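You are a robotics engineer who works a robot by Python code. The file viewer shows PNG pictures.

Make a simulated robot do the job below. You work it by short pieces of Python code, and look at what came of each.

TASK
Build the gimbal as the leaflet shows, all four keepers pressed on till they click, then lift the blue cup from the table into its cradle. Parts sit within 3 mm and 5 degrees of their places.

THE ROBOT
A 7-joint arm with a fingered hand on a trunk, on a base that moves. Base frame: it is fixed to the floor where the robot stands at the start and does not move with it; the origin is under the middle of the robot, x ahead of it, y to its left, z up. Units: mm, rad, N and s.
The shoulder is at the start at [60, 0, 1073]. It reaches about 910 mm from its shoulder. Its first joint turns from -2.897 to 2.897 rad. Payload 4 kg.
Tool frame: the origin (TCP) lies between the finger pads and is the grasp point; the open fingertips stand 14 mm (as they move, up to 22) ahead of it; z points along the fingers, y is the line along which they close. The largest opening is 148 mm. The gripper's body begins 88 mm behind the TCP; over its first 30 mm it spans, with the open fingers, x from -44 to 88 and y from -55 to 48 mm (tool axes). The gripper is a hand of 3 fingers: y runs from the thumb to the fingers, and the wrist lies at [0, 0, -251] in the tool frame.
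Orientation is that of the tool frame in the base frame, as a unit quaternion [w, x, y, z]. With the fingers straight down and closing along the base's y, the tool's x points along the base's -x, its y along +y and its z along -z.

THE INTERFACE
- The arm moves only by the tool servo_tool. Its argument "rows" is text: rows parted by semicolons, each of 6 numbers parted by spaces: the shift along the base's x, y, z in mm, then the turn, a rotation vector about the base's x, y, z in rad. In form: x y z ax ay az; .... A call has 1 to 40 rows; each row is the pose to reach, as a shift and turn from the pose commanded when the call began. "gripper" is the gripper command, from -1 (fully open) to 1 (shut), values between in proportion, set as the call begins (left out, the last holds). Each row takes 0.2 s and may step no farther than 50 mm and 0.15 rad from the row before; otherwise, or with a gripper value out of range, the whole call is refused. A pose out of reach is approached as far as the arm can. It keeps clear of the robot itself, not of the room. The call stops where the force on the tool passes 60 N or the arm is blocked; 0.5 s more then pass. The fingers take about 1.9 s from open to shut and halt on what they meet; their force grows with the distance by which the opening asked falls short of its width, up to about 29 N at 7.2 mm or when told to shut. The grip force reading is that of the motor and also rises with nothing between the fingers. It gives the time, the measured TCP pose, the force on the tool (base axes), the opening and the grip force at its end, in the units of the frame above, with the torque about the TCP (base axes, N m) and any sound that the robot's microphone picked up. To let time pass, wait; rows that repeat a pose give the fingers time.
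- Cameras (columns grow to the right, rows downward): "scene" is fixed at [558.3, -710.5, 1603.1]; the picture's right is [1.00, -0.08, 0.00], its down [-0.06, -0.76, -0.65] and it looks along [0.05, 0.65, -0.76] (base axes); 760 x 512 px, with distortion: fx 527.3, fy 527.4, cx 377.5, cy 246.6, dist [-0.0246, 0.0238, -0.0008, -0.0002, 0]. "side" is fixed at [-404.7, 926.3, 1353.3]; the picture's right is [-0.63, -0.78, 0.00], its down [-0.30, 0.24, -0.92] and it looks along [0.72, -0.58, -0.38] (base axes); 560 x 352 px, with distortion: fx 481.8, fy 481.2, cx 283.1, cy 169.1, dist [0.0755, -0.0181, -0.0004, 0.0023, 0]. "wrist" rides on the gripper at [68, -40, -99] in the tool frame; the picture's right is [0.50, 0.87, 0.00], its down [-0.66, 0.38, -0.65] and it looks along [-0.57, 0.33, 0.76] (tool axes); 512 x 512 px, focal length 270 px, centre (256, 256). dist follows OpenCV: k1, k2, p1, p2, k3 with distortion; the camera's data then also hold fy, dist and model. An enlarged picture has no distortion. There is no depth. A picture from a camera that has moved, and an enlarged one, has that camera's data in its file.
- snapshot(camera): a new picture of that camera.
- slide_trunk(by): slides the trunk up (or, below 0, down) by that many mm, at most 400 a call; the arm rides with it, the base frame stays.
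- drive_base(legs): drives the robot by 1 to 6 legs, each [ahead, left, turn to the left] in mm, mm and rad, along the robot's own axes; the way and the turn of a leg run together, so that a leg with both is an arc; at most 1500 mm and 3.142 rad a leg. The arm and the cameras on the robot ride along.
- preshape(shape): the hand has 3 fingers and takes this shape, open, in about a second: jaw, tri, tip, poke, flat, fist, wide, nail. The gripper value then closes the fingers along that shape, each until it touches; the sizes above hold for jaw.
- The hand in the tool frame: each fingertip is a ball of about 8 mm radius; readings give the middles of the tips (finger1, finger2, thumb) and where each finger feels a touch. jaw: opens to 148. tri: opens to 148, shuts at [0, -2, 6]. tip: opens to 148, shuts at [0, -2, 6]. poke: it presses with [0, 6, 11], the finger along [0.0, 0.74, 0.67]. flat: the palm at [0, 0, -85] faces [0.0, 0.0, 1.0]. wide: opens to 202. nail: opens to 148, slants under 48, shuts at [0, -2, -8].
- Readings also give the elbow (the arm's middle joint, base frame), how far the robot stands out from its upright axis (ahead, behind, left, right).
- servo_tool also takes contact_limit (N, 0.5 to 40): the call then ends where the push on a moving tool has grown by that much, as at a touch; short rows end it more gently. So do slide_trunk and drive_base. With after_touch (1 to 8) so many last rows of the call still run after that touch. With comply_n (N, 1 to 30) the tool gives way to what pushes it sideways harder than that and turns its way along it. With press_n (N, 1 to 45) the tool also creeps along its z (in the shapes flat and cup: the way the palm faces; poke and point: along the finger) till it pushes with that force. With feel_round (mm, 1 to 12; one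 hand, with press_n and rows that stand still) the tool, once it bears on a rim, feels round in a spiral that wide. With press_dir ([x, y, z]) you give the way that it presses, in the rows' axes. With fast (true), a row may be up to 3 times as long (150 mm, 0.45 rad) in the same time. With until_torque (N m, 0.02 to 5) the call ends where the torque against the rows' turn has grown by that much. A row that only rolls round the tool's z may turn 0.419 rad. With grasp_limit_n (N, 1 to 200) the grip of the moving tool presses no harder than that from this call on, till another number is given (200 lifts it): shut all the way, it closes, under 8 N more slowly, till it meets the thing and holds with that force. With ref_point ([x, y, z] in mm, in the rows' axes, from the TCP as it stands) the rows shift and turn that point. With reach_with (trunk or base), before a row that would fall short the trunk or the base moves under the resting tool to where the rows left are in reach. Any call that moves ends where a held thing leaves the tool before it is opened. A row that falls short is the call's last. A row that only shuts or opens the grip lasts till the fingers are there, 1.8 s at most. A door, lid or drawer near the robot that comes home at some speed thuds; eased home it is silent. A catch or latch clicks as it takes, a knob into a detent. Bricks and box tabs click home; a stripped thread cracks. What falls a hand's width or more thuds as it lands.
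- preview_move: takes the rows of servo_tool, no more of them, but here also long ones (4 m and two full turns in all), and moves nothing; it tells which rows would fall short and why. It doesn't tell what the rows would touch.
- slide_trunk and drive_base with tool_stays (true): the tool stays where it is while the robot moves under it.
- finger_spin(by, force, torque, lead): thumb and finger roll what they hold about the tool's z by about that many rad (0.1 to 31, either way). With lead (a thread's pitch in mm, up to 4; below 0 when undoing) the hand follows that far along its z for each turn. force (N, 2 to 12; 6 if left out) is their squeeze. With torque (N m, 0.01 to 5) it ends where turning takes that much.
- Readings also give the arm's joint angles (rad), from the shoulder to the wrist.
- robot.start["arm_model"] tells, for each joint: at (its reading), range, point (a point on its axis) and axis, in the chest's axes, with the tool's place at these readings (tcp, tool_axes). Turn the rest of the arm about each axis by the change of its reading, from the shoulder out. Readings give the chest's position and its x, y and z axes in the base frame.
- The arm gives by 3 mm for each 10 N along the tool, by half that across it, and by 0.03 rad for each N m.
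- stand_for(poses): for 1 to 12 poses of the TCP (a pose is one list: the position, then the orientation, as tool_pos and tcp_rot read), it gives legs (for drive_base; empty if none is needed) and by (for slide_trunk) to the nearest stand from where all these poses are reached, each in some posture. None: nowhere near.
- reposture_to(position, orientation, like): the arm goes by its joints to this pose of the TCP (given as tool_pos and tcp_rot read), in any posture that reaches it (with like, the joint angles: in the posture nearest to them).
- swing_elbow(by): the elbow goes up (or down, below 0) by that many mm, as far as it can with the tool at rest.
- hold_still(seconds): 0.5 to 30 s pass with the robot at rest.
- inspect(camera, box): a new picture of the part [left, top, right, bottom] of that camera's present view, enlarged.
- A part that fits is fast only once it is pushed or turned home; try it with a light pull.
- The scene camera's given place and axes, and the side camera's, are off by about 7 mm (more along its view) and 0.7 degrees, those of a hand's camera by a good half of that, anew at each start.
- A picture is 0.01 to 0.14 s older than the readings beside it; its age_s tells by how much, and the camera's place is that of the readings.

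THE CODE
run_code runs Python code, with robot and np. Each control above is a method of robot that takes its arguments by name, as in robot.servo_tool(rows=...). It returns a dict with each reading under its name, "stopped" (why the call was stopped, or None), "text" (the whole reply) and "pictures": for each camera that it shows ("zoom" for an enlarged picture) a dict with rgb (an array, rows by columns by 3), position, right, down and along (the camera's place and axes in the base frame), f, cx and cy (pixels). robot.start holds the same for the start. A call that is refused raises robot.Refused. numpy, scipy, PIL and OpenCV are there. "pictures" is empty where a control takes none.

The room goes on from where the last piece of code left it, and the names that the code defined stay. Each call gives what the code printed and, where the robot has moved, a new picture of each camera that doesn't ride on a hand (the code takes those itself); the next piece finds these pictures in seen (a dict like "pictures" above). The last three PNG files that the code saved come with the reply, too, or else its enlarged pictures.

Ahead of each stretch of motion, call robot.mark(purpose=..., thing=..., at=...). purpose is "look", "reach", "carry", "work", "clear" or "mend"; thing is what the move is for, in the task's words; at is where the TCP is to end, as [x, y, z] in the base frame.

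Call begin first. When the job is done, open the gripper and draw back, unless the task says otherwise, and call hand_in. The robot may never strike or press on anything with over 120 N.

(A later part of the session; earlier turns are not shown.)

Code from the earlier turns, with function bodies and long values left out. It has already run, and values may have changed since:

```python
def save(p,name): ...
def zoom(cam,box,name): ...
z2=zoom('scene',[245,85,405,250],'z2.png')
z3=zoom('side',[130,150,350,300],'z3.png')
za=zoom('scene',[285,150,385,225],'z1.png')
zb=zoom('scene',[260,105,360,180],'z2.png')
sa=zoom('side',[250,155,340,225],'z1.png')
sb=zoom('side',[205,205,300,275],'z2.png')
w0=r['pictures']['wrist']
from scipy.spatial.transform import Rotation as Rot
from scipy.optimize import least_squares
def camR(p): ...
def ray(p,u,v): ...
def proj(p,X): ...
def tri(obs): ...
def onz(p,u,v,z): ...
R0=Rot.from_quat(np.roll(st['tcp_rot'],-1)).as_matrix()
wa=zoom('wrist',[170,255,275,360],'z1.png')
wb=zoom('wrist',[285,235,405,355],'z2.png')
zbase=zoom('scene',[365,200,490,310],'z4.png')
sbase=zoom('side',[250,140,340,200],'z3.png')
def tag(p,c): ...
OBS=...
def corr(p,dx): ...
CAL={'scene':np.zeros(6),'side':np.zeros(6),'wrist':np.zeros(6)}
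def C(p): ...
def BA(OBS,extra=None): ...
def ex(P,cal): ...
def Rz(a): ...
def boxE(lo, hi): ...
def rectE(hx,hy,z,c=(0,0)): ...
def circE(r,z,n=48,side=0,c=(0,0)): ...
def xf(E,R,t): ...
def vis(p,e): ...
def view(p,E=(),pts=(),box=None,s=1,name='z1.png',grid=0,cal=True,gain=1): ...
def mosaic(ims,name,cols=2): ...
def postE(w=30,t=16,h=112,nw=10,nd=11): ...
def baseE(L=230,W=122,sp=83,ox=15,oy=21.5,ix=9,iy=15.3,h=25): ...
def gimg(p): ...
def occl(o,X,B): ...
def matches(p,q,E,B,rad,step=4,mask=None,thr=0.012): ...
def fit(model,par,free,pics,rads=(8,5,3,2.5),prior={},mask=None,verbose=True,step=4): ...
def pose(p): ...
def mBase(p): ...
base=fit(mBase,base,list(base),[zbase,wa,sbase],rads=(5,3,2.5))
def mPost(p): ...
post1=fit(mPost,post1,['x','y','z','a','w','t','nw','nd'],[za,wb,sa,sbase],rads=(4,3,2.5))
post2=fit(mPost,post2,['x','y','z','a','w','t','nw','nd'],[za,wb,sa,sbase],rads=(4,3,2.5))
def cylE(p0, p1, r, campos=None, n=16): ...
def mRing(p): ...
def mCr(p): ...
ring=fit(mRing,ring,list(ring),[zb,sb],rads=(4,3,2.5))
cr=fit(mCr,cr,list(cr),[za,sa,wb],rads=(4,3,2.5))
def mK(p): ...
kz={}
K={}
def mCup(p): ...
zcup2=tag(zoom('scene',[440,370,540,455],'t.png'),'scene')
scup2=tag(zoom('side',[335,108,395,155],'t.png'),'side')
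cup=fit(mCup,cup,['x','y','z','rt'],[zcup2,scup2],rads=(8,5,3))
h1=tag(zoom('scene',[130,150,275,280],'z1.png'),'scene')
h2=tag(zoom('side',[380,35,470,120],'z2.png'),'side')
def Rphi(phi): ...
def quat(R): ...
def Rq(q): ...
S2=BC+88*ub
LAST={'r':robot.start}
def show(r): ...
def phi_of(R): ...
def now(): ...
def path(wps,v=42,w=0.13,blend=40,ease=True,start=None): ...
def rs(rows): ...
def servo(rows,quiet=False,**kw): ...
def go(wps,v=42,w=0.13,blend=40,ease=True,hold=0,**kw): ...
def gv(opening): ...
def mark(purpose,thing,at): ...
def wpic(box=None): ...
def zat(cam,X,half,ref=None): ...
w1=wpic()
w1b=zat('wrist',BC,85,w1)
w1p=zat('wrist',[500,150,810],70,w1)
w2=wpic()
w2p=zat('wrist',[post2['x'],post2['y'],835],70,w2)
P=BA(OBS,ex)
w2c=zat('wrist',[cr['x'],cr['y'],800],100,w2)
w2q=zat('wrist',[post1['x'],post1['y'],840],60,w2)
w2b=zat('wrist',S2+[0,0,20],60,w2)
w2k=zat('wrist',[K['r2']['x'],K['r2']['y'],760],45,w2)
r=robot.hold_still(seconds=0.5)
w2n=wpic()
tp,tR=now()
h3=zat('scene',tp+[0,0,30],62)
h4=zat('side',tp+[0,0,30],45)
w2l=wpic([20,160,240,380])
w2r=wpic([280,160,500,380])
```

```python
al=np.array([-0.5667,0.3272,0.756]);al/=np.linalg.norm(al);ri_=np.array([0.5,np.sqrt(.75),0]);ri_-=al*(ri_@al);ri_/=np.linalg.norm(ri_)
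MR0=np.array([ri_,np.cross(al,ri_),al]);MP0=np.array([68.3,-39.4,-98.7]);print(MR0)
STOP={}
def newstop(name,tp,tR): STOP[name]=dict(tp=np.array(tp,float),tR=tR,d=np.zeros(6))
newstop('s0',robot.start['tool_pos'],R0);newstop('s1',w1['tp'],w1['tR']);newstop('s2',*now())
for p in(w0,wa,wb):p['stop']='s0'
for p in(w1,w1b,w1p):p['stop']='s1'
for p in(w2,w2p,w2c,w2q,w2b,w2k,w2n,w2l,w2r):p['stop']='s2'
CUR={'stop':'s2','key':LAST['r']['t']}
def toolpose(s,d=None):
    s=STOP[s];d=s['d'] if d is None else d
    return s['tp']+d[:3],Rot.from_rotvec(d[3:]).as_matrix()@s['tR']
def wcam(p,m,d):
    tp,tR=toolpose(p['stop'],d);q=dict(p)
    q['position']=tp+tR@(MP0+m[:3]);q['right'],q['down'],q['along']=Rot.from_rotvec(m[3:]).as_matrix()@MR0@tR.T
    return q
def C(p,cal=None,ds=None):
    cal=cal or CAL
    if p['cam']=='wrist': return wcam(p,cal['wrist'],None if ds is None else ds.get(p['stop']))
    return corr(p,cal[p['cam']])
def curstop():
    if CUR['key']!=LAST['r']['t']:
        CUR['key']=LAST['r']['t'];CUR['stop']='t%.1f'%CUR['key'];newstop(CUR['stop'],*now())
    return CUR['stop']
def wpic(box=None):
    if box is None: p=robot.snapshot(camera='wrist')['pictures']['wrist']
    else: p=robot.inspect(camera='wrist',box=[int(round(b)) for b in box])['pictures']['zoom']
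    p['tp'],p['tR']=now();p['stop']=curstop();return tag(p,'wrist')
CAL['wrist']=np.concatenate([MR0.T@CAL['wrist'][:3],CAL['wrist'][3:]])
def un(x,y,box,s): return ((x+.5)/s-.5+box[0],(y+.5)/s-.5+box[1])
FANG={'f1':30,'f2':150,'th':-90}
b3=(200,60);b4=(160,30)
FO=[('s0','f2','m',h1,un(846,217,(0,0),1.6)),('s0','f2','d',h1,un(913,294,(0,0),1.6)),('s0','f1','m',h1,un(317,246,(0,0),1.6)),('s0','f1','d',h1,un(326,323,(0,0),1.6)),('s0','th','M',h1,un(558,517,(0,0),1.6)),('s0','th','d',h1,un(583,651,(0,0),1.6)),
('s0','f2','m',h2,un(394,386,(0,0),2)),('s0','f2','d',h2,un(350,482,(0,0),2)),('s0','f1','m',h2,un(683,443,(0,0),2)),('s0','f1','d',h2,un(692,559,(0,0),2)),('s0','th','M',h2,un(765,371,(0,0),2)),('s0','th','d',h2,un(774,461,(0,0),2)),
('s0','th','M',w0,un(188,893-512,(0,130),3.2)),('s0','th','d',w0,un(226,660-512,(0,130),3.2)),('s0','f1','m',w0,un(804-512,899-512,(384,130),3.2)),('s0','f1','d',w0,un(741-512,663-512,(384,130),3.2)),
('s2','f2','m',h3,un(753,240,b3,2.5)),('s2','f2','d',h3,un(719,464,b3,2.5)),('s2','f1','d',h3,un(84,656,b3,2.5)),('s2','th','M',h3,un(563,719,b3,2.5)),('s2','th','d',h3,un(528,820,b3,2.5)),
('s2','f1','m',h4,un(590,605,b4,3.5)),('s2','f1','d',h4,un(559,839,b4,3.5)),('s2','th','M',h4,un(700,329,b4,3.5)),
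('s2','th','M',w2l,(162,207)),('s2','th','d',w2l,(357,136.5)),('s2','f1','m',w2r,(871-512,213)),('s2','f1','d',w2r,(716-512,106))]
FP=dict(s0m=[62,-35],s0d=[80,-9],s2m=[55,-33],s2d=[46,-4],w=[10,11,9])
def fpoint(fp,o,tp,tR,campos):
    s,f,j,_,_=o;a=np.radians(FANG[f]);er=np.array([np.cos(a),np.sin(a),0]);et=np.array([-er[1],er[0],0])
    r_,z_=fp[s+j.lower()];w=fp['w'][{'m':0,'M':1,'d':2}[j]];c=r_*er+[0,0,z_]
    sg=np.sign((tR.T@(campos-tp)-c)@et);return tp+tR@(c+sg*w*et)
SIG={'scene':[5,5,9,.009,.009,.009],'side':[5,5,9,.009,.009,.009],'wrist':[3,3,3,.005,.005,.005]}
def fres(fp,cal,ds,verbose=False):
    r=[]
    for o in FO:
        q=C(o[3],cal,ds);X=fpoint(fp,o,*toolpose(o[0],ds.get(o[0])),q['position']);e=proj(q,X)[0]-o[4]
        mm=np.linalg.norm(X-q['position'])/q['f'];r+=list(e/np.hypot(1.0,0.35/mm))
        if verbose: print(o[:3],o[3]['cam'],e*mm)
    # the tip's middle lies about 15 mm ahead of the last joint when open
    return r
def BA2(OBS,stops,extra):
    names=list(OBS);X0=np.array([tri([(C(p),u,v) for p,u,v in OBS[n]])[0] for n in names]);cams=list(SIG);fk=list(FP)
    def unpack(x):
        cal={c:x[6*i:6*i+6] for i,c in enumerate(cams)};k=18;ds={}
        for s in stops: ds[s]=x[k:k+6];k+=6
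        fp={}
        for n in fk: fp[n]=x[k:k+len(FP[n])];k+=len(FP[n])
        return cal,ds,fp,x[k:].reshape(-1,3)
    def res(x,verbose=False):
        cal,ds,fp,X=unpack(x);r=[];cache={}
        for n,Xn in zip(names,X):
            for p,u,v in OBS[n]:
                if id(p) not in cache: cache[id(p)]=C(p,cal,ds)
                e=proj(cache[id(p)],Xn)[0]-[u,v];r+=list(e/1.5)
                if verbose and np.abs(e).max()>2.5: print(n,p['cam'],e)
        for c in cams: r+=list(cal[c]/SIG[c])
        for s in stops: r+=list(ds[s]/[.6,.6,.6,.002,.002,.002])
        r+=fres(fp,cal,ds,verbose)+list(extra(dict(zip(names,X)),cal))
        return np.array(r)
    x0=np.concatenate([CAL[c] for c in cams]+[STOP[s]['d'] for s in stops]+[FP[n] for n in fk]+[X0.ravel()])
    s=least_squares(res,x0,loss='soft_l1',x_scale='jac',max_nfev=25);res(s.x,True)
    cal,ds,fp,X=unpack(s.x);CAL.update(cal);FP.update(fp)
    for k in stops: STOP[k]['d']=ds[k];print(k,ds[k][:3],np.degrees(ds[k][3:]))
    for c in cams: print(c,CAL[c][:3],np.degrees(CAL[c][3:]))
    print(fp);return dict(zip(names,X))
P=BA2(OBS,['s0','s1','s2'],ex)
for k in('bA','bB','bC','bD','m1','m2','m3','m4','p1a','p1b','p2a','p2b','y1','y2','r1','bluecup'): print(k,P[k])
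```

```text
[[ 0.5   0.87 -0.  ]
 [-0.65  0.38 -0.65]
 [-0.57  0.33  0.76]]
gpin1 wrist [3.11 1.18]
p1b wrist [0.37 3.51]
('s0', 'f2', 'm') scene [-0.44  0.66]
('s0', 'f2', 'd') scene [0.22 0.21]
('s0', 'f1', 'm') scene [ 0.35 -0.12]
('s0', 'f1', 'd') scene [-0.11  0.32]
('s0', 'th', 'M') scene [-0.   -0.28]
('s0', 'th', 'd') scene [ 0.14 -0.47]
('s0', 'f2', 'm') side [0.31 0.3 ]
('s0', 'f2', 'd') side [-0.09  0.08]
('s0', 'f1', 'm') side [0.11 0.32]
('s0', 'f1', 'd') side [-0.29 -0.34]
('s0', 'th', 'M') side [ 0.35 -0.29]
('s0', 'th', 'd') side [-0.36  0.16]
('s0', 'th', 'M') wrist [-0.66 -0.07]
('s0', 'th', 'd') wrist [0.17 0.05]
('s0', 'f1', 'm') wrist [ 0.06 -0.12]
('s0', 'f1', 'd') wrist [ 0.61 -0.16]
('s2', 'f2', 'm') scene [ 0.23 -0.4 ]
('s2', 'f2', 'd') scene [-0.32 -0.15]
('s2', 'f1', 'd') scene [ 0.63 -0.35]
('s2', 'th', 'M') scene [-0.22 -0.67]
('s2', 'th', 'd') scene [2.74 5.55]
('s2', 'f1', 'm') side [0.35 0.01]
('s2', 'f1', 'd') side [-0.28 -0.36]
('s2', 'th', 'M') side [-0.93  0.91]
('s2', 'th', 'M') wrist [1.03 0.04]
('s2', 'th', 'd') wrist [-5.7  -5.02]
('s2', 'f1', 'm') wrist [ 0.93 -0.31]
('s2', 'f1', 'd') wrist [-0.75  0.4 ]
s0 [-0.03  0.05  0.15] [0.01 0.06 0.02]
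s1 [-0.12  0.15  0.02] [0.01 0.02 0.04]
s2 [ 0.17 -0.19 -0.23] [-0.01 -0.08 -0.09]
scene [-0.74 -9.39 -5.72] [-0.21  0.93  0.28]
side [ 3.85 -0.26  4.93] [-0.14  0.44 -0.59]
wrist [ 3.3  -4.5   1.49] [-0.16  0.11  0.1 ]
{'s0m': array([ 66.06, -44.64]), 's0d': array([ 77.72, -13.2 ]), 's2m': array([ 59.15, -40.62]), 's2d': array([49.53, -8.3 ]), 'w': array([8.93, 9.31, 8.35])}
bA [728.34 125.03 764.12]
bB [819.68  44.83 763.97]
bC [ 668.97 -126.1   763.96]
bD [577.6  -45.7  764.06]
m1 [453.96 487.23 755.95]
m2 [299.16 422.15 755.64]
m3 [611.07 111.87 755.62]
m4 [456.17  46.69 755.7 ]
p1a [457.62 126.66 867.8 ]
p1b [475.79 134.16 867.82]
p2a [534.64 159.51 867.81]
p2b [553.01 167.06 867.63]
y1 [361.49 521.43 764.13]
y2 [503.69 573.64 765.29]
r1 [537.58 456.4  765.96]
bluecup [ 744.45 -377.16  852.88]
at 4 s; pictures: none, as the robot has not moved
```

```python
FO=[o for o in FO if not(o[0]=='s2' and o[1]=='th')]
P=BA2(OBS,['s0','s1','s2'],ex)
def setxy(o,c): o.update(x=c[0],y=c[1],z=c[2])
setxy(base,(P['bA']+P['bB']+P['bC']+P['bD'])/4);setxy(post1,(P['p1a']+P['p1b'])/2);setxy(post2,(P['p2a']+P['p2b'])/2)
setxy(ring,(P['ringpinA']+P['ringpinB'])/2);setxy(cr,(P['gpin1']+P['gpin2'])/2);setxy(cup,P['bluecup'])
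for n in('y1','y2','r1'): setxy(K[n],P[n])
setxy(K['r2'],np.array([627.45,297.87,763.4])+P['r1']-[542.29,460.91,763.89]+[.4,.5,0])
def mMat(p):
    R,t=pose(p);return xf(rectE(p['L']/2,p['W']/2,0),R,t),[]
mc=(P['m1']+P['m2']+P['m3']+P['m4'])/4
mat=dict(x=mc[0],y=mc[1],z=mc[2],a=112.7,L=407,W=168)
def bluemask(p,uv):
    if p['cam']!='wrist': return False
    u,v=int(uv[0]),int(uv[1]);c=np.asarray(p['rgb'])[max(v-5,0):v+6,max(u-5,0):u+6].reshape(-1,3).astype(int)
    return ((c[:,2]-c[:,0])>35).mean()>0.1
def joint(objs,stops,rads=(5,3,2.5),step=7,cams=('scene','side','wrist'),wE=0.45,extra=None,fingers=True):
    # objs: list of (model, par, free, pics)
    fk=list(FP) if fingers else []
    for rad in rads:
        Ms=[]
        for model,par,free,pics in objs:
            E,B=model(par);Ms.append([matches(p,C(p),E,B,rad,step=step,mask=bluemask) for p in pics])
        cache={}
        def unpack(x):
            cal=dict(CAL);k=0;ds={};fp=dict(FP);ps=[]
            for c in cams: cal[c]=x[k:k+6];k+=6
            for s in stops: ds[s]=x[k:k+6];k+=6
            for n in fk: fp[n]=x[k:k+len(FP[n])];k+=len(FP[n])
            for model,par,free,pics in objs: ps.append(tuple(x[k:k+len(free)]));k+=len(free)
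            return cal,ds,fp,ps
        def res(x,verbose=False):
            cal,ds,fp,ps=unpack(x);r=[];qc={};pars=[]
            for j,((model,par,free,pics),M) in enumerate(zip(objs,Ms)):
                pp=dict(par);pp.update(zip(free,ps[j]));pars.append(pp)
                if (j,ps[j]) not in cache:
                    E,_=model(pp);A=np.array([e[0] for e in E]);Bq=np.array([e[1] for e in E])
                    cache[(j,ps[j])]=[A[m[:,0].astype(int)]+m[:,1:2]*(Bq-A)[m[:,0].astype(int)] for m in M]
                st_=[]
                for p,m,X in zip(pics,M,cache[(j,ps[j])]):
                    if len(m)==0: continue
                    if id(p) not in qc: qc[id(p)]=C(p,cal,ds)
                    q=qc[id(p)];e=((proj(q,X)-m[:,2:4])*m[:,4:6]).sum(1)
                    mm=np.linalg.norm(X[0]-q['position'])/q['f'];sg=np.hypot(0.6,0.2/mm)
                    z=e/sg;r.append(wE*np.sign(z)*np.sqrt(2*np.log1p(z*z/2))*min(1,np.sqrt(60/len(m))))
                    st_.append('%s:%d/%.2f'%(p['cam'][:2],len(m),np.median(np.abs(e))*mm))
                if verbose: print(model.__name__,{k:round(float(pp[k]),2) for k in free},' '.join(st_))
            for c in cams: r.append(cal[c]/SIG[c])
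            for s in stops: r.append(ds[s]/[.6,.6,.6,.002,.002,.002])
            if fingers: r.append(np.array(fres(fp,cal,ds)))
            if extra: r.append(np.array(extra(pars,cal,ds)))
            return np.concatenate(r)
        x0=np.concatenate([CAL[c] for c in cams]+[STOP[s]['d'] for s in stops]+[FP[n] for n in fk]+[[par[k] for k in free] for _,par,free,_ in objs])
        s=least_squares(res,x0,x_scale='jac',max_nfev=8)
        if rad==rads[-1]: res(s.x,True)
        cal,ds,fp,ps=unpack(s.x);CAL.update(cal);FP.update(fp)
        for k in stops: STOP[k]['d']=ds[k]
        for (model,par,free,pics),v in zip(objs,ps): par.update(zip(free,map(float,v)))
    for k in stops: print(k,ds[k][:3],np.degrees(ds[k][3:]))
    for c in cams: print(c,CAL[c][:3],np.degrees(CAL[c][3:]))
X4=['x','y','z','a']
import time;t0=time.time()
OBJ=[(mBase,base,X4+['L','W','sp','h'],[zbase,wa,sbase,w1b,w2b]),
 (mPost,post1,X4+['w','t','rx','ry'],[za,wb,sa,w1p,w2q]),(mPost,post2,X4+['w','t','rx','ry'],[za,wb,sa,w1p,w2p]),
 (mCr,cr,X4+['ro','ri','zd'],[za,sa,wb,w1p,w2c]),(mRing,ring,X4,[zb,sb]),(mMat,mat,X4+['L','W'],[z2,z3,wb,w1p,w2]),
 (mK,K['r2'],X4,kz['r2']+[w2k]),(mK,K['r1'],X4,kz['r1']),(mK,K['y1'],X4,kz['y1']),(mK,K['y2'],X4,kz['y2']),(mCup,cup,['x','y','z'],[zcup2,scup2])]
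for p in(post1,post2): p.update(rx=0,ry=0)
K['y2'].update(L=31.85,W=16.8,H=15.5,li=8.8);K['y1'].update(H=15.5)
def flat(pars,cal,ds):
    z=np.array([p['z'] for p in pars[6:10]]);return list((z-z.mean())/0.3)+[(z.mean()-16-(pars[0]['z']-12))/0.5]
joint(OBJ,['s0','s1','s2'],extra=flat);print(time.time()-t0)
E=mBase(base)[0]+mPost(post1)[0]+mPost(post2)[0]+mCr(cr)[0]+mRing(ring)[0]+mK(K['r2'])[0]
mosaic([view(p,E,s=1.3,name=None) for p in(w2p,w2c,w2q,w2b)],'z1.png')
```

```text
gpin1 wrist [2.9  1.16]
p1b wrist [0.64 2.93]
('s0', 'f2', 'm') scene [-0.39  0.55]
('s0', 'f2', 'd') scene [0.3 0.1]
('s0', 'f1', 'm') scene [ 0.38 -0.15]
('s0', 'f1', 'd') scene [0.02 0.3 ]
('s0', 'th', 'M') scene [-0.05 -0.23]
('s0', 'th', 'd') scene [-0.03 -0.24]
('s0', 'f2', 'm') side [0.3  0.23]
('s0', 'f2', 'd') side [-0.15  0.07]
('s0', 'f1', 'm') side [0.2  0.28]
('s0', 'f1', 'd') side [-0.06 -0.27]
('s0', 'th', 'M') side [ 0.09 -0.33]
('s0', 'th', 'd') side [-0.75  0.17]
('s0', 'th', 'M') wrist [-0.53 -0.08]
('s0', 'th', 'd') wrist [0.23 0.15]
('s0', 'f1', 'm') wrist [ 0.05 -0.17]
('s0', 'f1', 'd') wrist [ 0.58 -0.08]
('s2', 'f2', 'm') scene [-0.02 -0.06]
('s2', 'f2', 'd') scene [ 0.12 -0.25]
('s2', 'f1', 'd') scene [ 0.26 -0.21]
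('s2', 'f1', 'm') side [-0.13 -0.05]
('s2', 'f1', 'd') side [0.1  0.34]
('s2', 'f1', 'm') wrist [-0.   -0.07]
('s2', 'f1', 'd') wrist [-0.07 -0.07]
s0 [-0.04  0.02  0.16] [0.01 0.03 0.01]
s1 [-0.11  0.12  0.04] [0.01 0.02 0.03]
s2 [ 0.19 -0.13 -0.27] [-0.01 -0.03 -0.04]
scene [-2.05 -9.04 -4.32] [-0.25  0.88  0.25]
side [ 2.94 -0.27  5.66] [-0.15  0.39 -0.61]
wrist [ 3.11 -4.55  1.34] [-0.19  0.06  0.07]
{'s0m': array([ 65.99, -44.7 ]), 's0d': array([ 77.71, -13.18]), 's2m': array([ 58.38, -40.62]), 's2d': array([50.18, -7.93]), 'w': array([8.8 , 9.19, 8.08])}
mBase {'x': 699.21, 'y': -0.11, 'z': 762.07, 'a': 48.61, 'L': 228.37, 'W': 122.35, 'sp': 87.77, 'h': 25.95} sc:457/0.29 wr:394/0.15 si:273/0.24 wr:330/0.16 wr:314/0.14
mPost {'x': 466.68, 'y': 130.74, 'z': 867.32, 'a': 22.16, 'w': 27.74, 't': 14.88, 'rx': 0.56, 'ry': -0.3} sc:104/0.11 wr:102/0.19 si:80/0.21 wr:94/0.21 wr:122/0.14
mPost {'x': 543.92, 'y': 163.14, 'z': 867.56, 'a': 22.13, 'w': 27.8, 't': 14.55, 'rx': 0.31, 'ry': -0.18} sc:121/0.10 wr:93/0.09 si:63/0.20 wr:87/0.08 wr:158/0.08
mCr {'x': 476.12, 'y': 217.42, 'z': 824.16, 'a': 22.85, 'ro': 44.71, 'ri': 39.25, 'zd': -60.39} sc:328/0.10 si:257/0.17 wr:221/0.26 wr:232/0.22 wr:381/0.19
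mRing {'x': 415.63, 'y': 361.77, 'z': 778.36, 'a': 112.68} sc:405/0.09 si:362/0.15
mMat {'x': 455.12, 'y': 267.92, 'z': 755.56, 'a': 112.61, 'L': 408.08, 'W': 168.81} sc:154/0.13 si:101/0.21 wr:143/0.12 wr:149/0.11 wr:77/0.16
mK {'x': 623.4, 'y': 294.25, 'z': 764.56, 'a': -7.05} sc:141/0.13 si:92/0.17 wr:141/0.09
mK {'x': 537.76, 'y': 457.08, 'z': 765.05, 'a': -86.27} sc:115/0.13 si:114/0.17
mK {'x': 360.96, 'y': 523.37, 'z': 764.89, 'a': -46.78} sc:99/0.12 si:108/0.12
mK {'x': 503.84, 'y': 574.61, 'z': 764.82, 'a': -89.06} sc:94/0.12 si:105/0.16
mCup {'x': 745.03, 'y': -377.5, 'z': 850.32} sc:99/0.10 si:55/0.32
s0 [-0.19 -0.16  0.08] [ 0.01  0.03 -0.04]
s1 [-0.44  0.02  0.02] [-0.01  0.03  0.05]
s2 [ 0.66  0.14 -0.19] [ 0.08  0.02 -0.02]
scene [-0.21 -7.14 -6.84] [-0.29  0.94  0.23]
side [ 4.18 -0.4   4.19] [-0.09  0.46 -0.63]
wrist [ 3.37 -5.08  2.13] [-0.15 -0.07 -0.05]
47.61670136451721
at 4 s; pictures: z1.png
```

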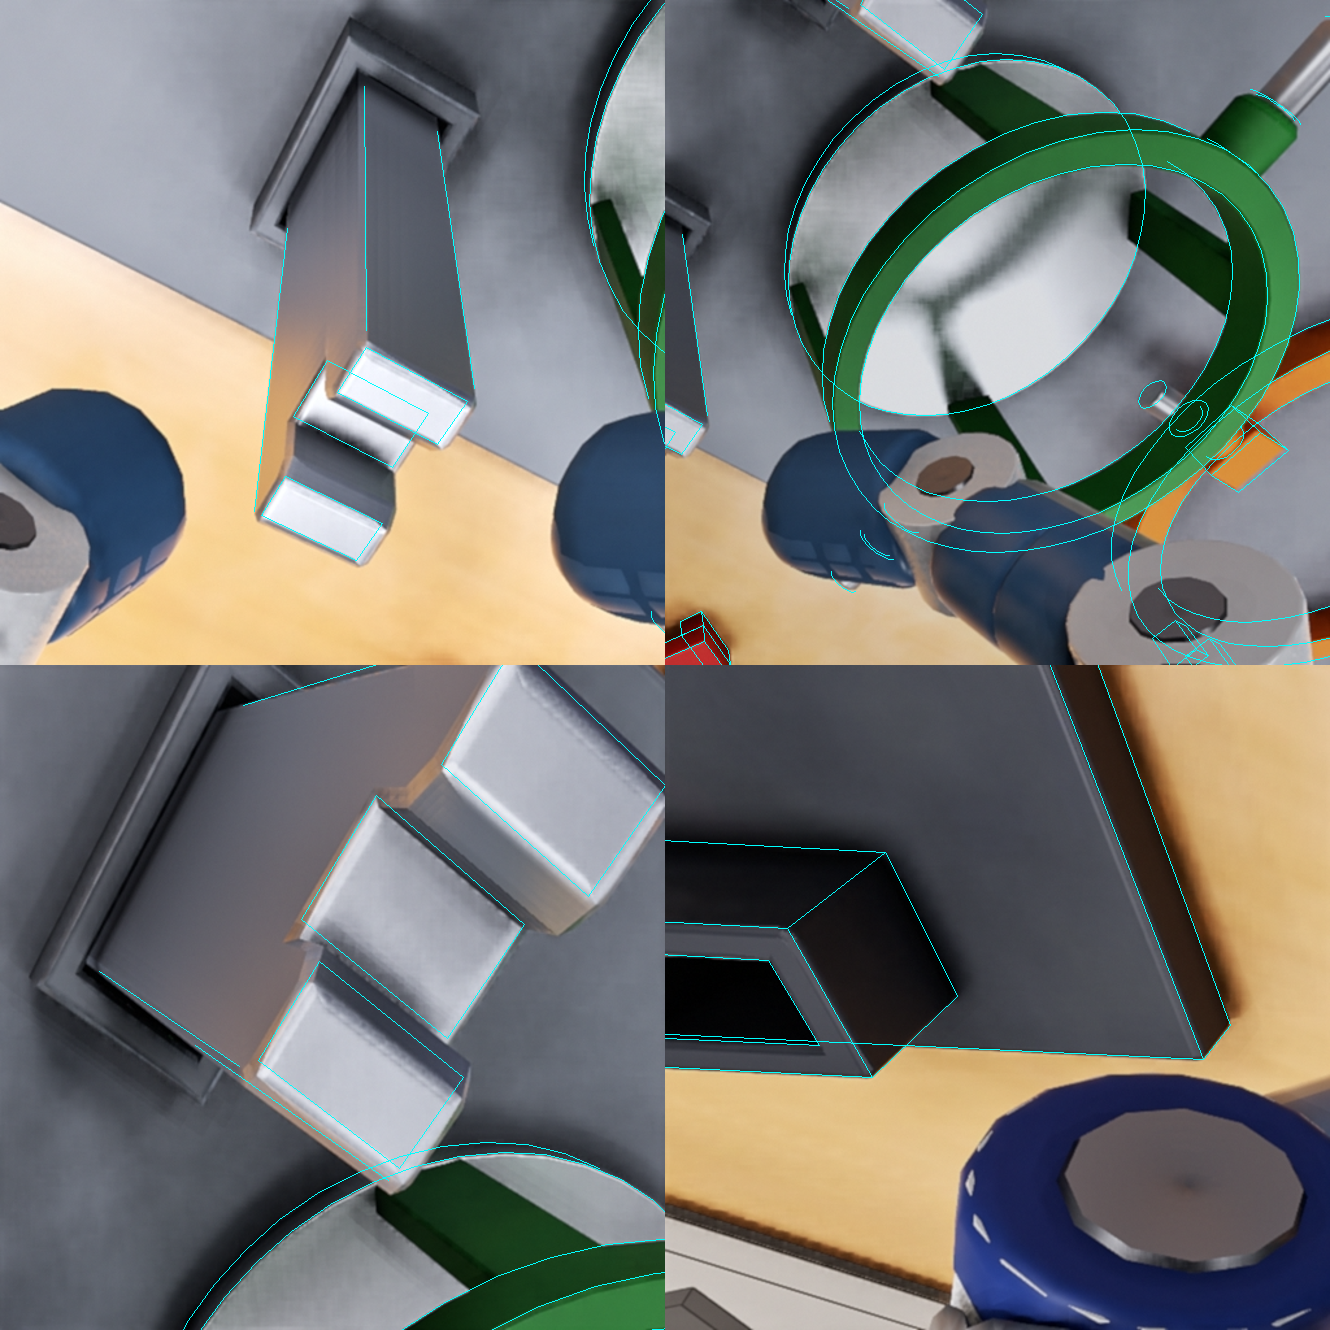

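```python
def tnow():
    return toolpose(curstop())
def aim(p): return np.array(p,float)-STOP[curstop()]['d'][:3]
Z=np.zeros((1,6))
phiP=112.6
g2=np.array([post2['x'],post2['y'],854])+4.6*Rphi(phiP)[:,1]
mark('reach','post',g2)
r=go([(aim(g2),phiP)],v=25)
r=servo(Z,gripper=1)
w3=wpic();w3p=zat('wrist',[post2['x'],post2['y'],830],90,w3)
mosaic([view(w3,mPost(post2)[0],s=1.5,name=None),view(w3p,mPost(post2)[0],s=1.5,name=None)],'z1.png')
```

```text
{'t': 5.7, 'stopped': None, 'tool_pos': [541.8, 170.3, 853.2], 'contact_force': [0.1, 0.0, 0.4], 'moment': [0.01, -0.02, 0.0], 'finger_gap': 55.0, 'finger_force': 0.1, 'fingertips': [[30.5, 18.4, 5.4], [-31.1, 17.8, 6.4], [-0.1, -35.5, 5.4]]} phi 112.73 zaxis [ -0.13   0.09 -57.3 ]
   joint angles: [-0.052, 0.475, 0.246, 2.112, -0.202, 0.579, -1.525]
   joints allow a turn about the tool's z of: [5.76, -2.269]
{'t': 7.8, 'stopped': None, 'tool_pos': [541.9, 170.1, 852.9], 'contact_force': [0.5, -0.7, -1.0], 'moment': [-0.06, -0.02, 0.02], 'finger_gap': 19.7, 'finger_force': 27.0, 'fingertips': [[4.7, 7.9, 1.1], [-6.8, 8.5, 3.2], [0.6, -18.2, 4.9]]} phi 112.73 zaxis [ -0.11  -0.02 -57.3 ]
   mean force: [0.23, -0.39, 0.18]
   touch: [[3.4, 4.6, 3.3], [-4.3, 5.4, 2.7], [0.2, -12.6, 4.4]]
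   joint angles: [-0.056, 0.475, 0.244, 2.112, -0.204, 0.578, -1.522]
   joints allow a turn about the tool's z of: [5.76, -2.269]
at 8 s; pictures: scene, side, z1.png
```

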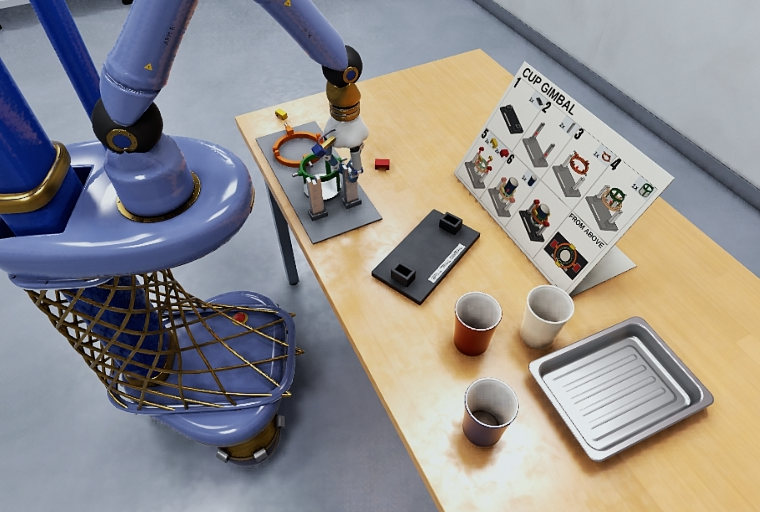

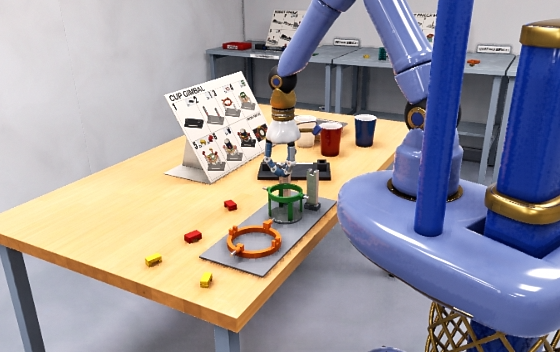

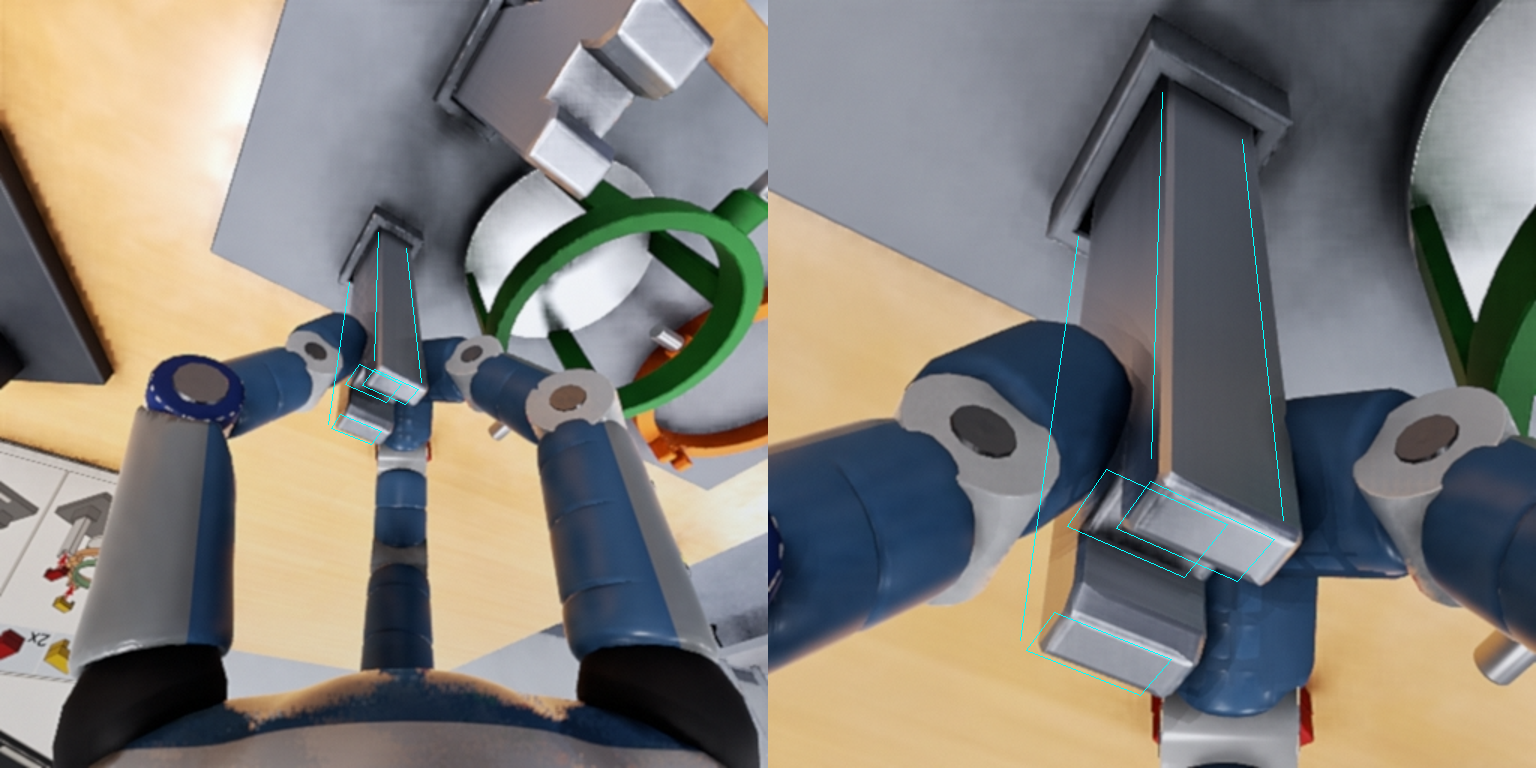

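```python
def locate(objs,stop=None,rads=(8,5,3),**kw):
    joint([(m,p,f,pics) for m,p,f,pics in objs],[stop or curstop()],rads=rads,cams=(),fingers=False,**kw)
w3c=zat('wrist',[cr['x'],cr['y'],800],110,w3);w3q=zat('wrist',[post1['x'],post1['y'],840],70,w3)
p2h=dict(post2)
locate([(mCr,cr,[],[w3c]),(mPost,post1,[],[w3q]),(mMat,mat,[],[w3]),(mBase,base,[],[w3])])
tp,tR=tnow();print(tp,phi_of(tR))
zs=zat('scene',[post2['x'],post2['y'],820],62);ds_=zat('side',[post2['x'],post2['y'],820],45)
p2h=fit(mPost,p2h,['x','y','z','a','rx','ry'],[w3p,zs,ds_],rads=(14,8,5,3),mask=bluemask)
def inhand(o):
    tp,tR=tnow();R,t=pose(o);return tR.T@(t-tp),tR.T@R
print(inhand(p2h))
mosaic([view(w3p,mPost(p2h)[0],name=None),view(zs,mPost(p2h)[0],box=(150,0,662,511),name=None),view(ds_,mPost(p2h)[0],box=(100,0,450,350),s=1.45,name=None),view(w3c,mCr(cr)[0],name=None)],'z1.png')
print('camera reading',(np.array(w3['position'])-w3['tp'])@w3['tR'])
```

```text
mCr {} wr:402/0.18
mPost {} wr:142/0.15
mMat {} wr:71/0.26
mBase {} wr:90/0.27
t7.8 [ 0.2  -1.09  1.82] [ 0.   -0.1  -0.08]
[542.1  169.01 854.72] 112.65463651500771
{'x': 542.94, 'y': 163.5, 'z': 868.42, 'a': 22.08, 'rx': 0.54, 'ry': -0.6} n [283, 174, 114] med 0.43
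(array([  1.35,  -5.41, -13.7 ]), array([[-1.  , -0.01,  0.01],
       [-0.01,  1.  , -0.01],
       [-0.01, -0.01, -1.  ]]))
camera reading [ 68.14 -38.17 -98.58]
at 8 s; pictures: z1.png
```

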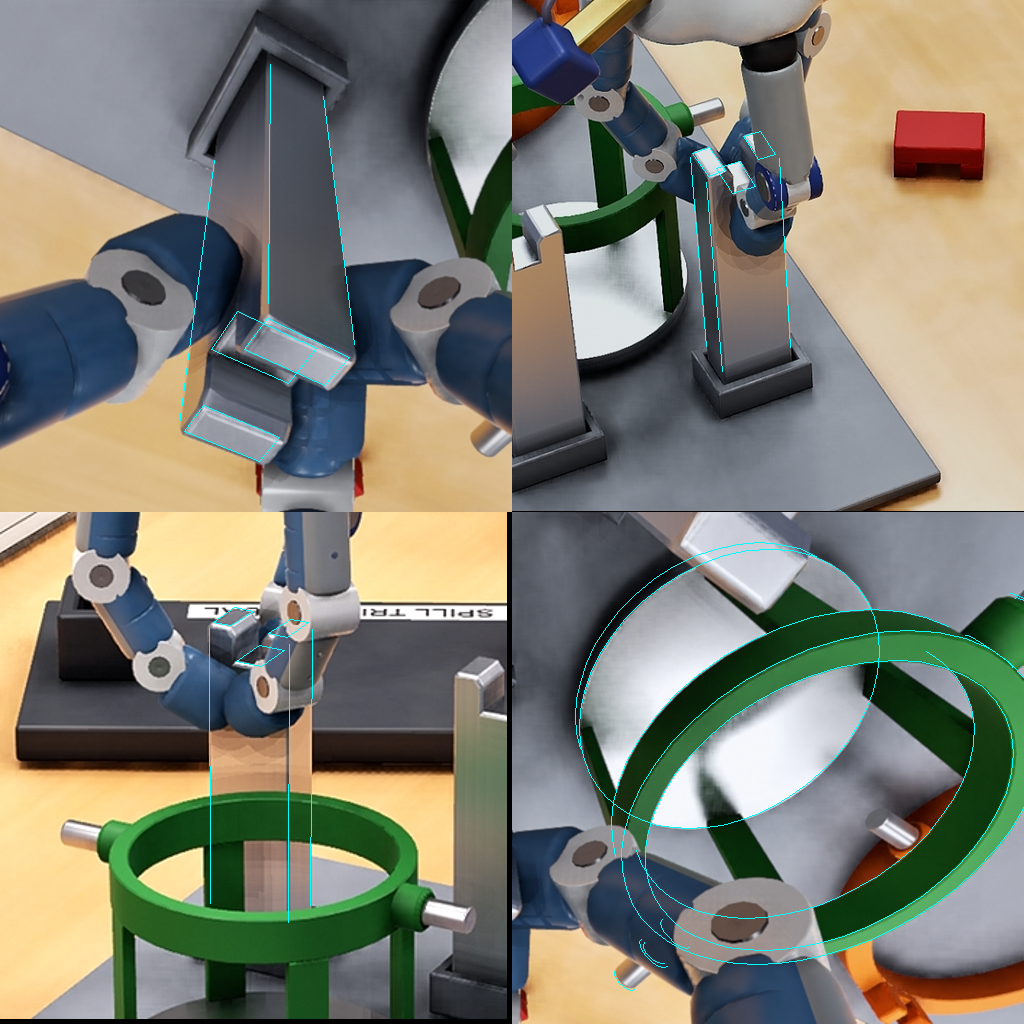

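```python
def sockets():
    u=np.array([np.cos(np.radians(base['a'])),np.sin(np.radians(base['a'])),0]);c=np.array([base['x'],base['y'],base['z']+26])
    return c-87.9*u,c+87.9*u
S1,S2=sockets();print(S1,S2)
ph,Rh=inhand(p2h)
phiS=base['a']+0.5
T=S2+[0,0,9+98.3]-Rphi(phiS)@np.array([ph[0],ph[1],0])
mark('carry','post',T-[0,0,35])
p0=now()[0]
r=go([(p0+[0,0,60],None),(aim(T)+[-25,10,18],phiS+4),(aim(T),phiS)],v=38,blend=32)
def carry_est(o,ph,Rh):
    tp,tR=tnow();t=tp+tR@ph;R=tR@Rh;e=Rot.from_matrix(R).as_euler('xyz',degrees=True)
    o.update(x=t[0],y=t[1],z=t[2],rx=e[0],ry=e[1],a=e[2]);return o
p2h=carry_est(p2h,ph,Rh);p2h['hv']=110.5
w4=wpic();w4s=zat('wrist',S2+[0,0,5],43,w4);w4p=zat('wrist',S2+[0,0,60],100,w4)
zs=zat('scene',S2+[0,0,50],62);ds_=zat('side',S2+[0,0,50],45)
E=mPost(p2h)[0]+mBase(base)[0]
mosaic([view(w4,E,name=None),view(w4s,E,name=None,gain=1.5),view(zs,E,box=(150,0,662,511),name=None,gain=1.5),view(ds_,E,box=(100,0,450,350),s=1.45,name=None,gain=1.5)],'z1.png')
```

```text
[641.09 -66.06 788.07] [757.32  65.83 788.07]
{'t': 11.0, 'stopped': None, 'tool_pos': [760.5, 71.1, 896.2], 'contact_force': [0.6, -0.2, -0.9], 'moment': [0.02, 0.01, -0.02], 'finger_gap': 20.3, 'finger_force': 28.6, 'fingertips': [[5.9, 6.2, 2.1], [-6.0, 5.8, 2.1], [0.4, -19.4, 4.3]]} phi 49.40 zaxis [ -0.11   0.04 -57.3 ]
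   touch: [[3.9, 2.2, 3.8], [-4.4, 1.6, 4.1], [0.3, -15.0, 4.7]]
   joint angles: [0.002, 0.894, 0.009, 1.127, -0.005, 1.122, -0.859]
   joints allow a turn about the tool's z of: [4.363, -2.443]
at 11 s; pictures: scene, side, z1.png
```

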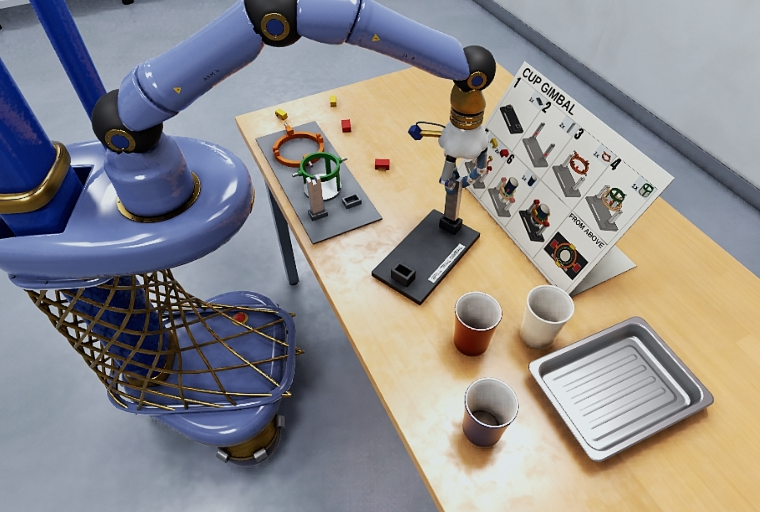

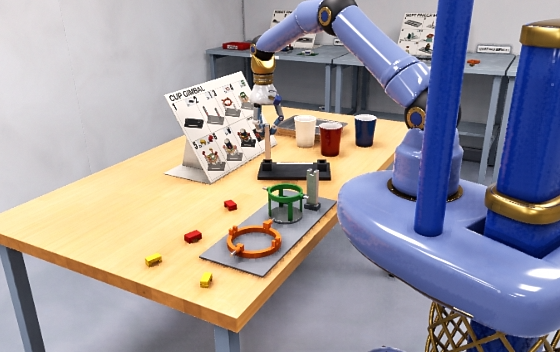

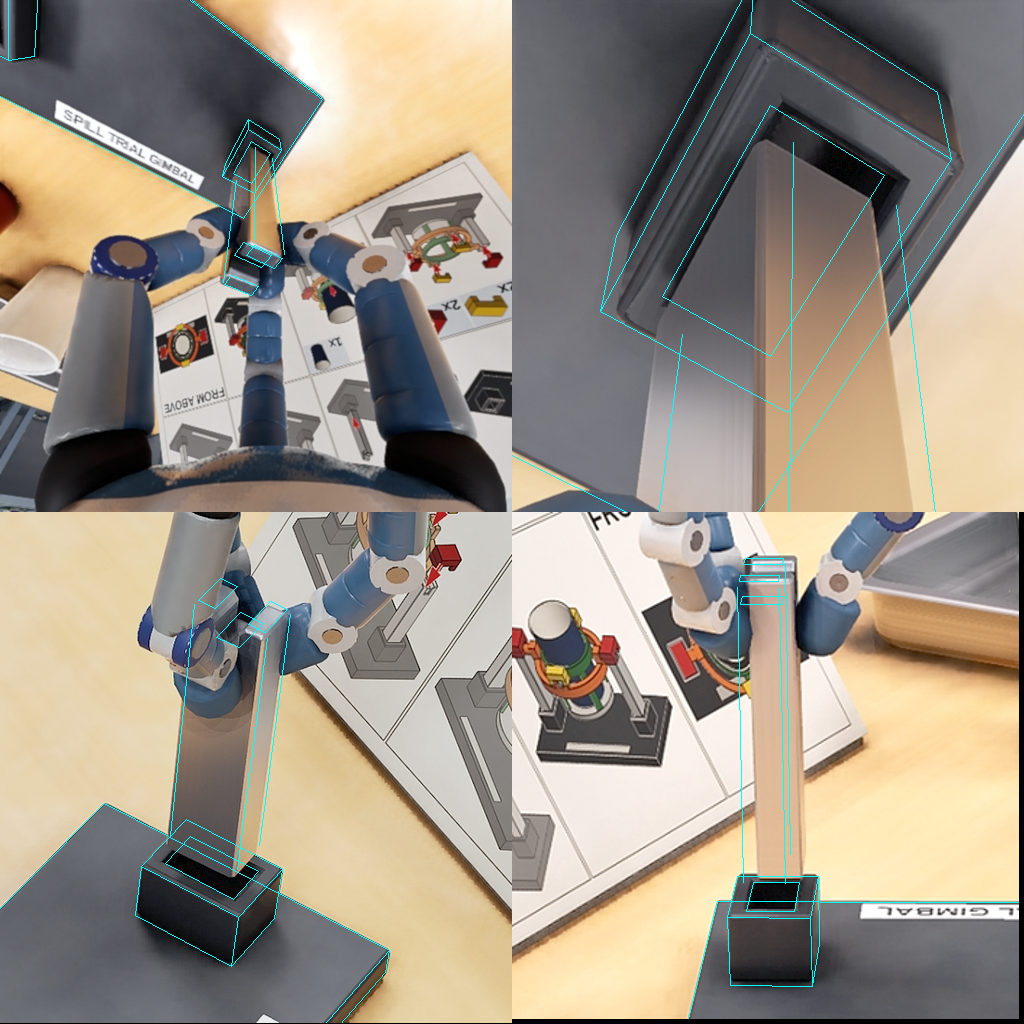

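```python
def newstop(name,tp,tR): STOP[name]=dict(tp=np.array(tp,float),tR=tR,d=np.zeros(6))
def mPostB(p):
    E,B=mPost(dict(p,hv=p['h']-1));R,t=pose(p)
    E+=xf([e for e in boxE([-p['w']/2,-p['t']/2,-p['h']],[p['w']/2,p['t']/2,0]) if e[0][2]<-1 and e[1][2]<-1],R,t)
    return E,B
def withocc(model,*others):
    def m(p):
        E,B=model(p)
        for mo,o in others: B=B+mo(o)[1]
        return E,B
    m.__name__=model.__name__;return m
t_=tnow();R_,tt=pose(p2h);sh=t_[1]@[0,-2.5,0];p2h.update(x=p2h['x']+sh[0],y=p2h['y']+sh[1]);p2h['rx']+=-0.6
w4b=zat('wrist',[base['x'],base['y'],762],130,w4)
locate([(withocc(mBase,(mPostB,p2h)),base,[],[w4s,w4b,w4p])],rads=(14,8,4))
p2h=fit(mPostB,p2h,['x','y','z','a','rx','ry'],[w4p,w4s,zs,ds_],rads=(14,8,5,3),mask=bluemask)
def foot(o): R,t=pose(o);return t+R@[0,0,-112]
print('foot',foot(p2h),'socket',S2,'err',foot(p2h)-S2,inhand(p2h))
E=mPostB(p2h)[0]+mBase(base)[0]
mosaic([view(w4p,E,name=None),view(w4s,E,name=None,gain=1.5),view(zs,E,box=(150,0,662,511),name=None,gain=1.5),view(ds_,E,box=(100,0,450,350),s=1.45,name=None,gain=1.5)],'z1.png')
print('camera reading',(np.array(w4['position'])-w4['tp'])@w4['tR'])
```

```text
mBase {} wr:264/0.10 wr:252/0.30 wr:172/0.19
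t11.0 [-0.63 -1.44  0.2 ] [-0.14  0.07 -0.04]
{'x': 754.01, 'y': 65.16, 'z': 910.72, 'a': -41.16, 'rx': -0.53, 'ry': -0.79} n [303, 322, 242, 177] med 0.65
foot [754.49  63.37 798.74] socket [757.32  65.83 788.07] err [-2.83 -2.46 10.67] (array([  1.53,  -7.28, -14.3 ]), array([[-1.  , -0.01,  0.01],
       [-0.01,  1.  ,  0.01],
       [-0.01,  0.01, -1.  ]]))
camera reading [ 68.42 -39.86 -99.54]
at 11 s; pictures: z1.png
```

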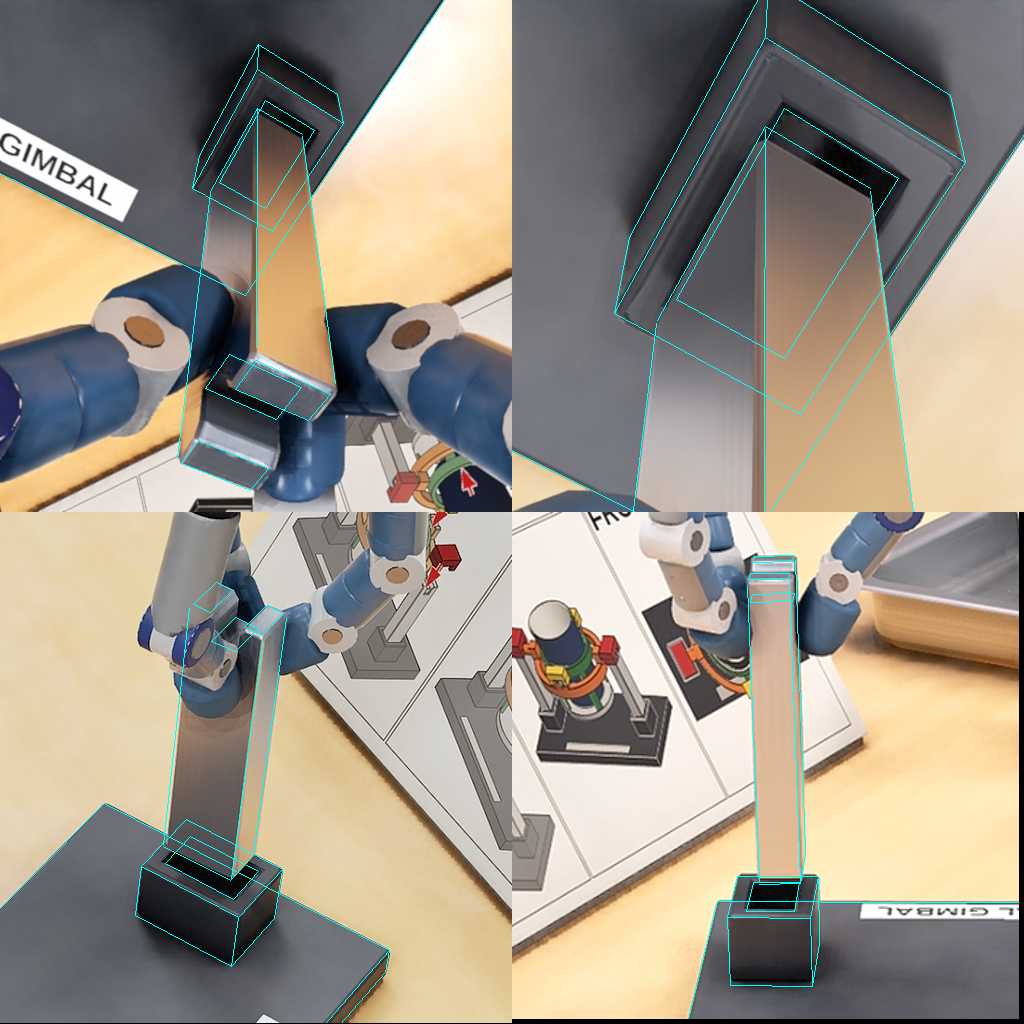

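```python
def tool_for(o,Rt,pt,local=np.zeros(3)):
    # tool pose (as reading) that puts the held thing's point `local` at pt with orientation Rt
    tp,tR=tnow();R,t=pose(o);dR=Rt@R.T;X=t+R@np.array(local,float)
    p=np.array(pt,float)+dR@(tp-X);rp,rR=now()
    return rp+(p-tp),dR@rR
Rt=pose(dict(x=0,y=0,z=0,a=base['a']-90,rx=-0.1,ry=-0.2))[0]
pa,Ra=tool_for(p2h,Rt,S2+[0,0,3],[0,0,-112]);pb=pa+[0,0,-32]
mark('carry','post',pb+[0,0,3])
r=go([(pa,Ra),(pb,Ra)],v=5,blend=2,ease=False,contact_limit=8)
print('sank',pa[2]-r['tool_pos'][2]-3)
zs=zat('scene',S2+[0,0,40],62);ds_=zat('side',S2+[0,0,40],45);w5=wpic();w5s=zat('wrist',S2+[0,0,5],50,w5)
seat2=dict(p2h,x=S2[0],y=S2[1],z=base['z']+112,a=base['a']-90,rx=0,ry=0,hv=85);E=mPost(seat2)[0]
mosaic([view(w5,E,name=None),view(w5s,E,name=None,gain=1.5),view(zs,E,box=(150,0,662,511),name=None,gain=1.5),view(ds_,E,box=(100,0,450,350),s=1.45,name=None,gain=1.5)],'z1.png')
```

```text
{'t': 13.6, 'stopped': "stopped in row 9: the force on the tool changed by as much as was asked; the commanded pose now lies on the row's line, as far along as the tool got", 'tool_pos': [763.4, 70.0, 860.4], 'contact_force': [-0.9, 0.0, 2.0], 'moment': [-0.1, 0.08, -0.04], 'finger_gap': 20.7, 'finger_force': 28.9, 'fingertips': [[4.8, 7.2, 1.0], [-4.9, 7.5, 2.5], [0.4, -19.4, 4.3]]} phi 48.89 zaxis [ -0.09   0.4  -57.3 ]
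   touch: [-, -, [0.2, -13.5, 5.1]]
   joint angles: [0.005, 0.956, 0.012, 1.126, -0.002, 1.061, -0.853]
   joints allow a turn about the tool's z of: [4.363, -2.443]
   stopped in row 9: the force on the tool changed by as much as was asked; the commanded pose now lies on the row's line, as far along as the tool got
sank 25.18889603930961
at 14 s; pictures: scene, side, z1.png
```

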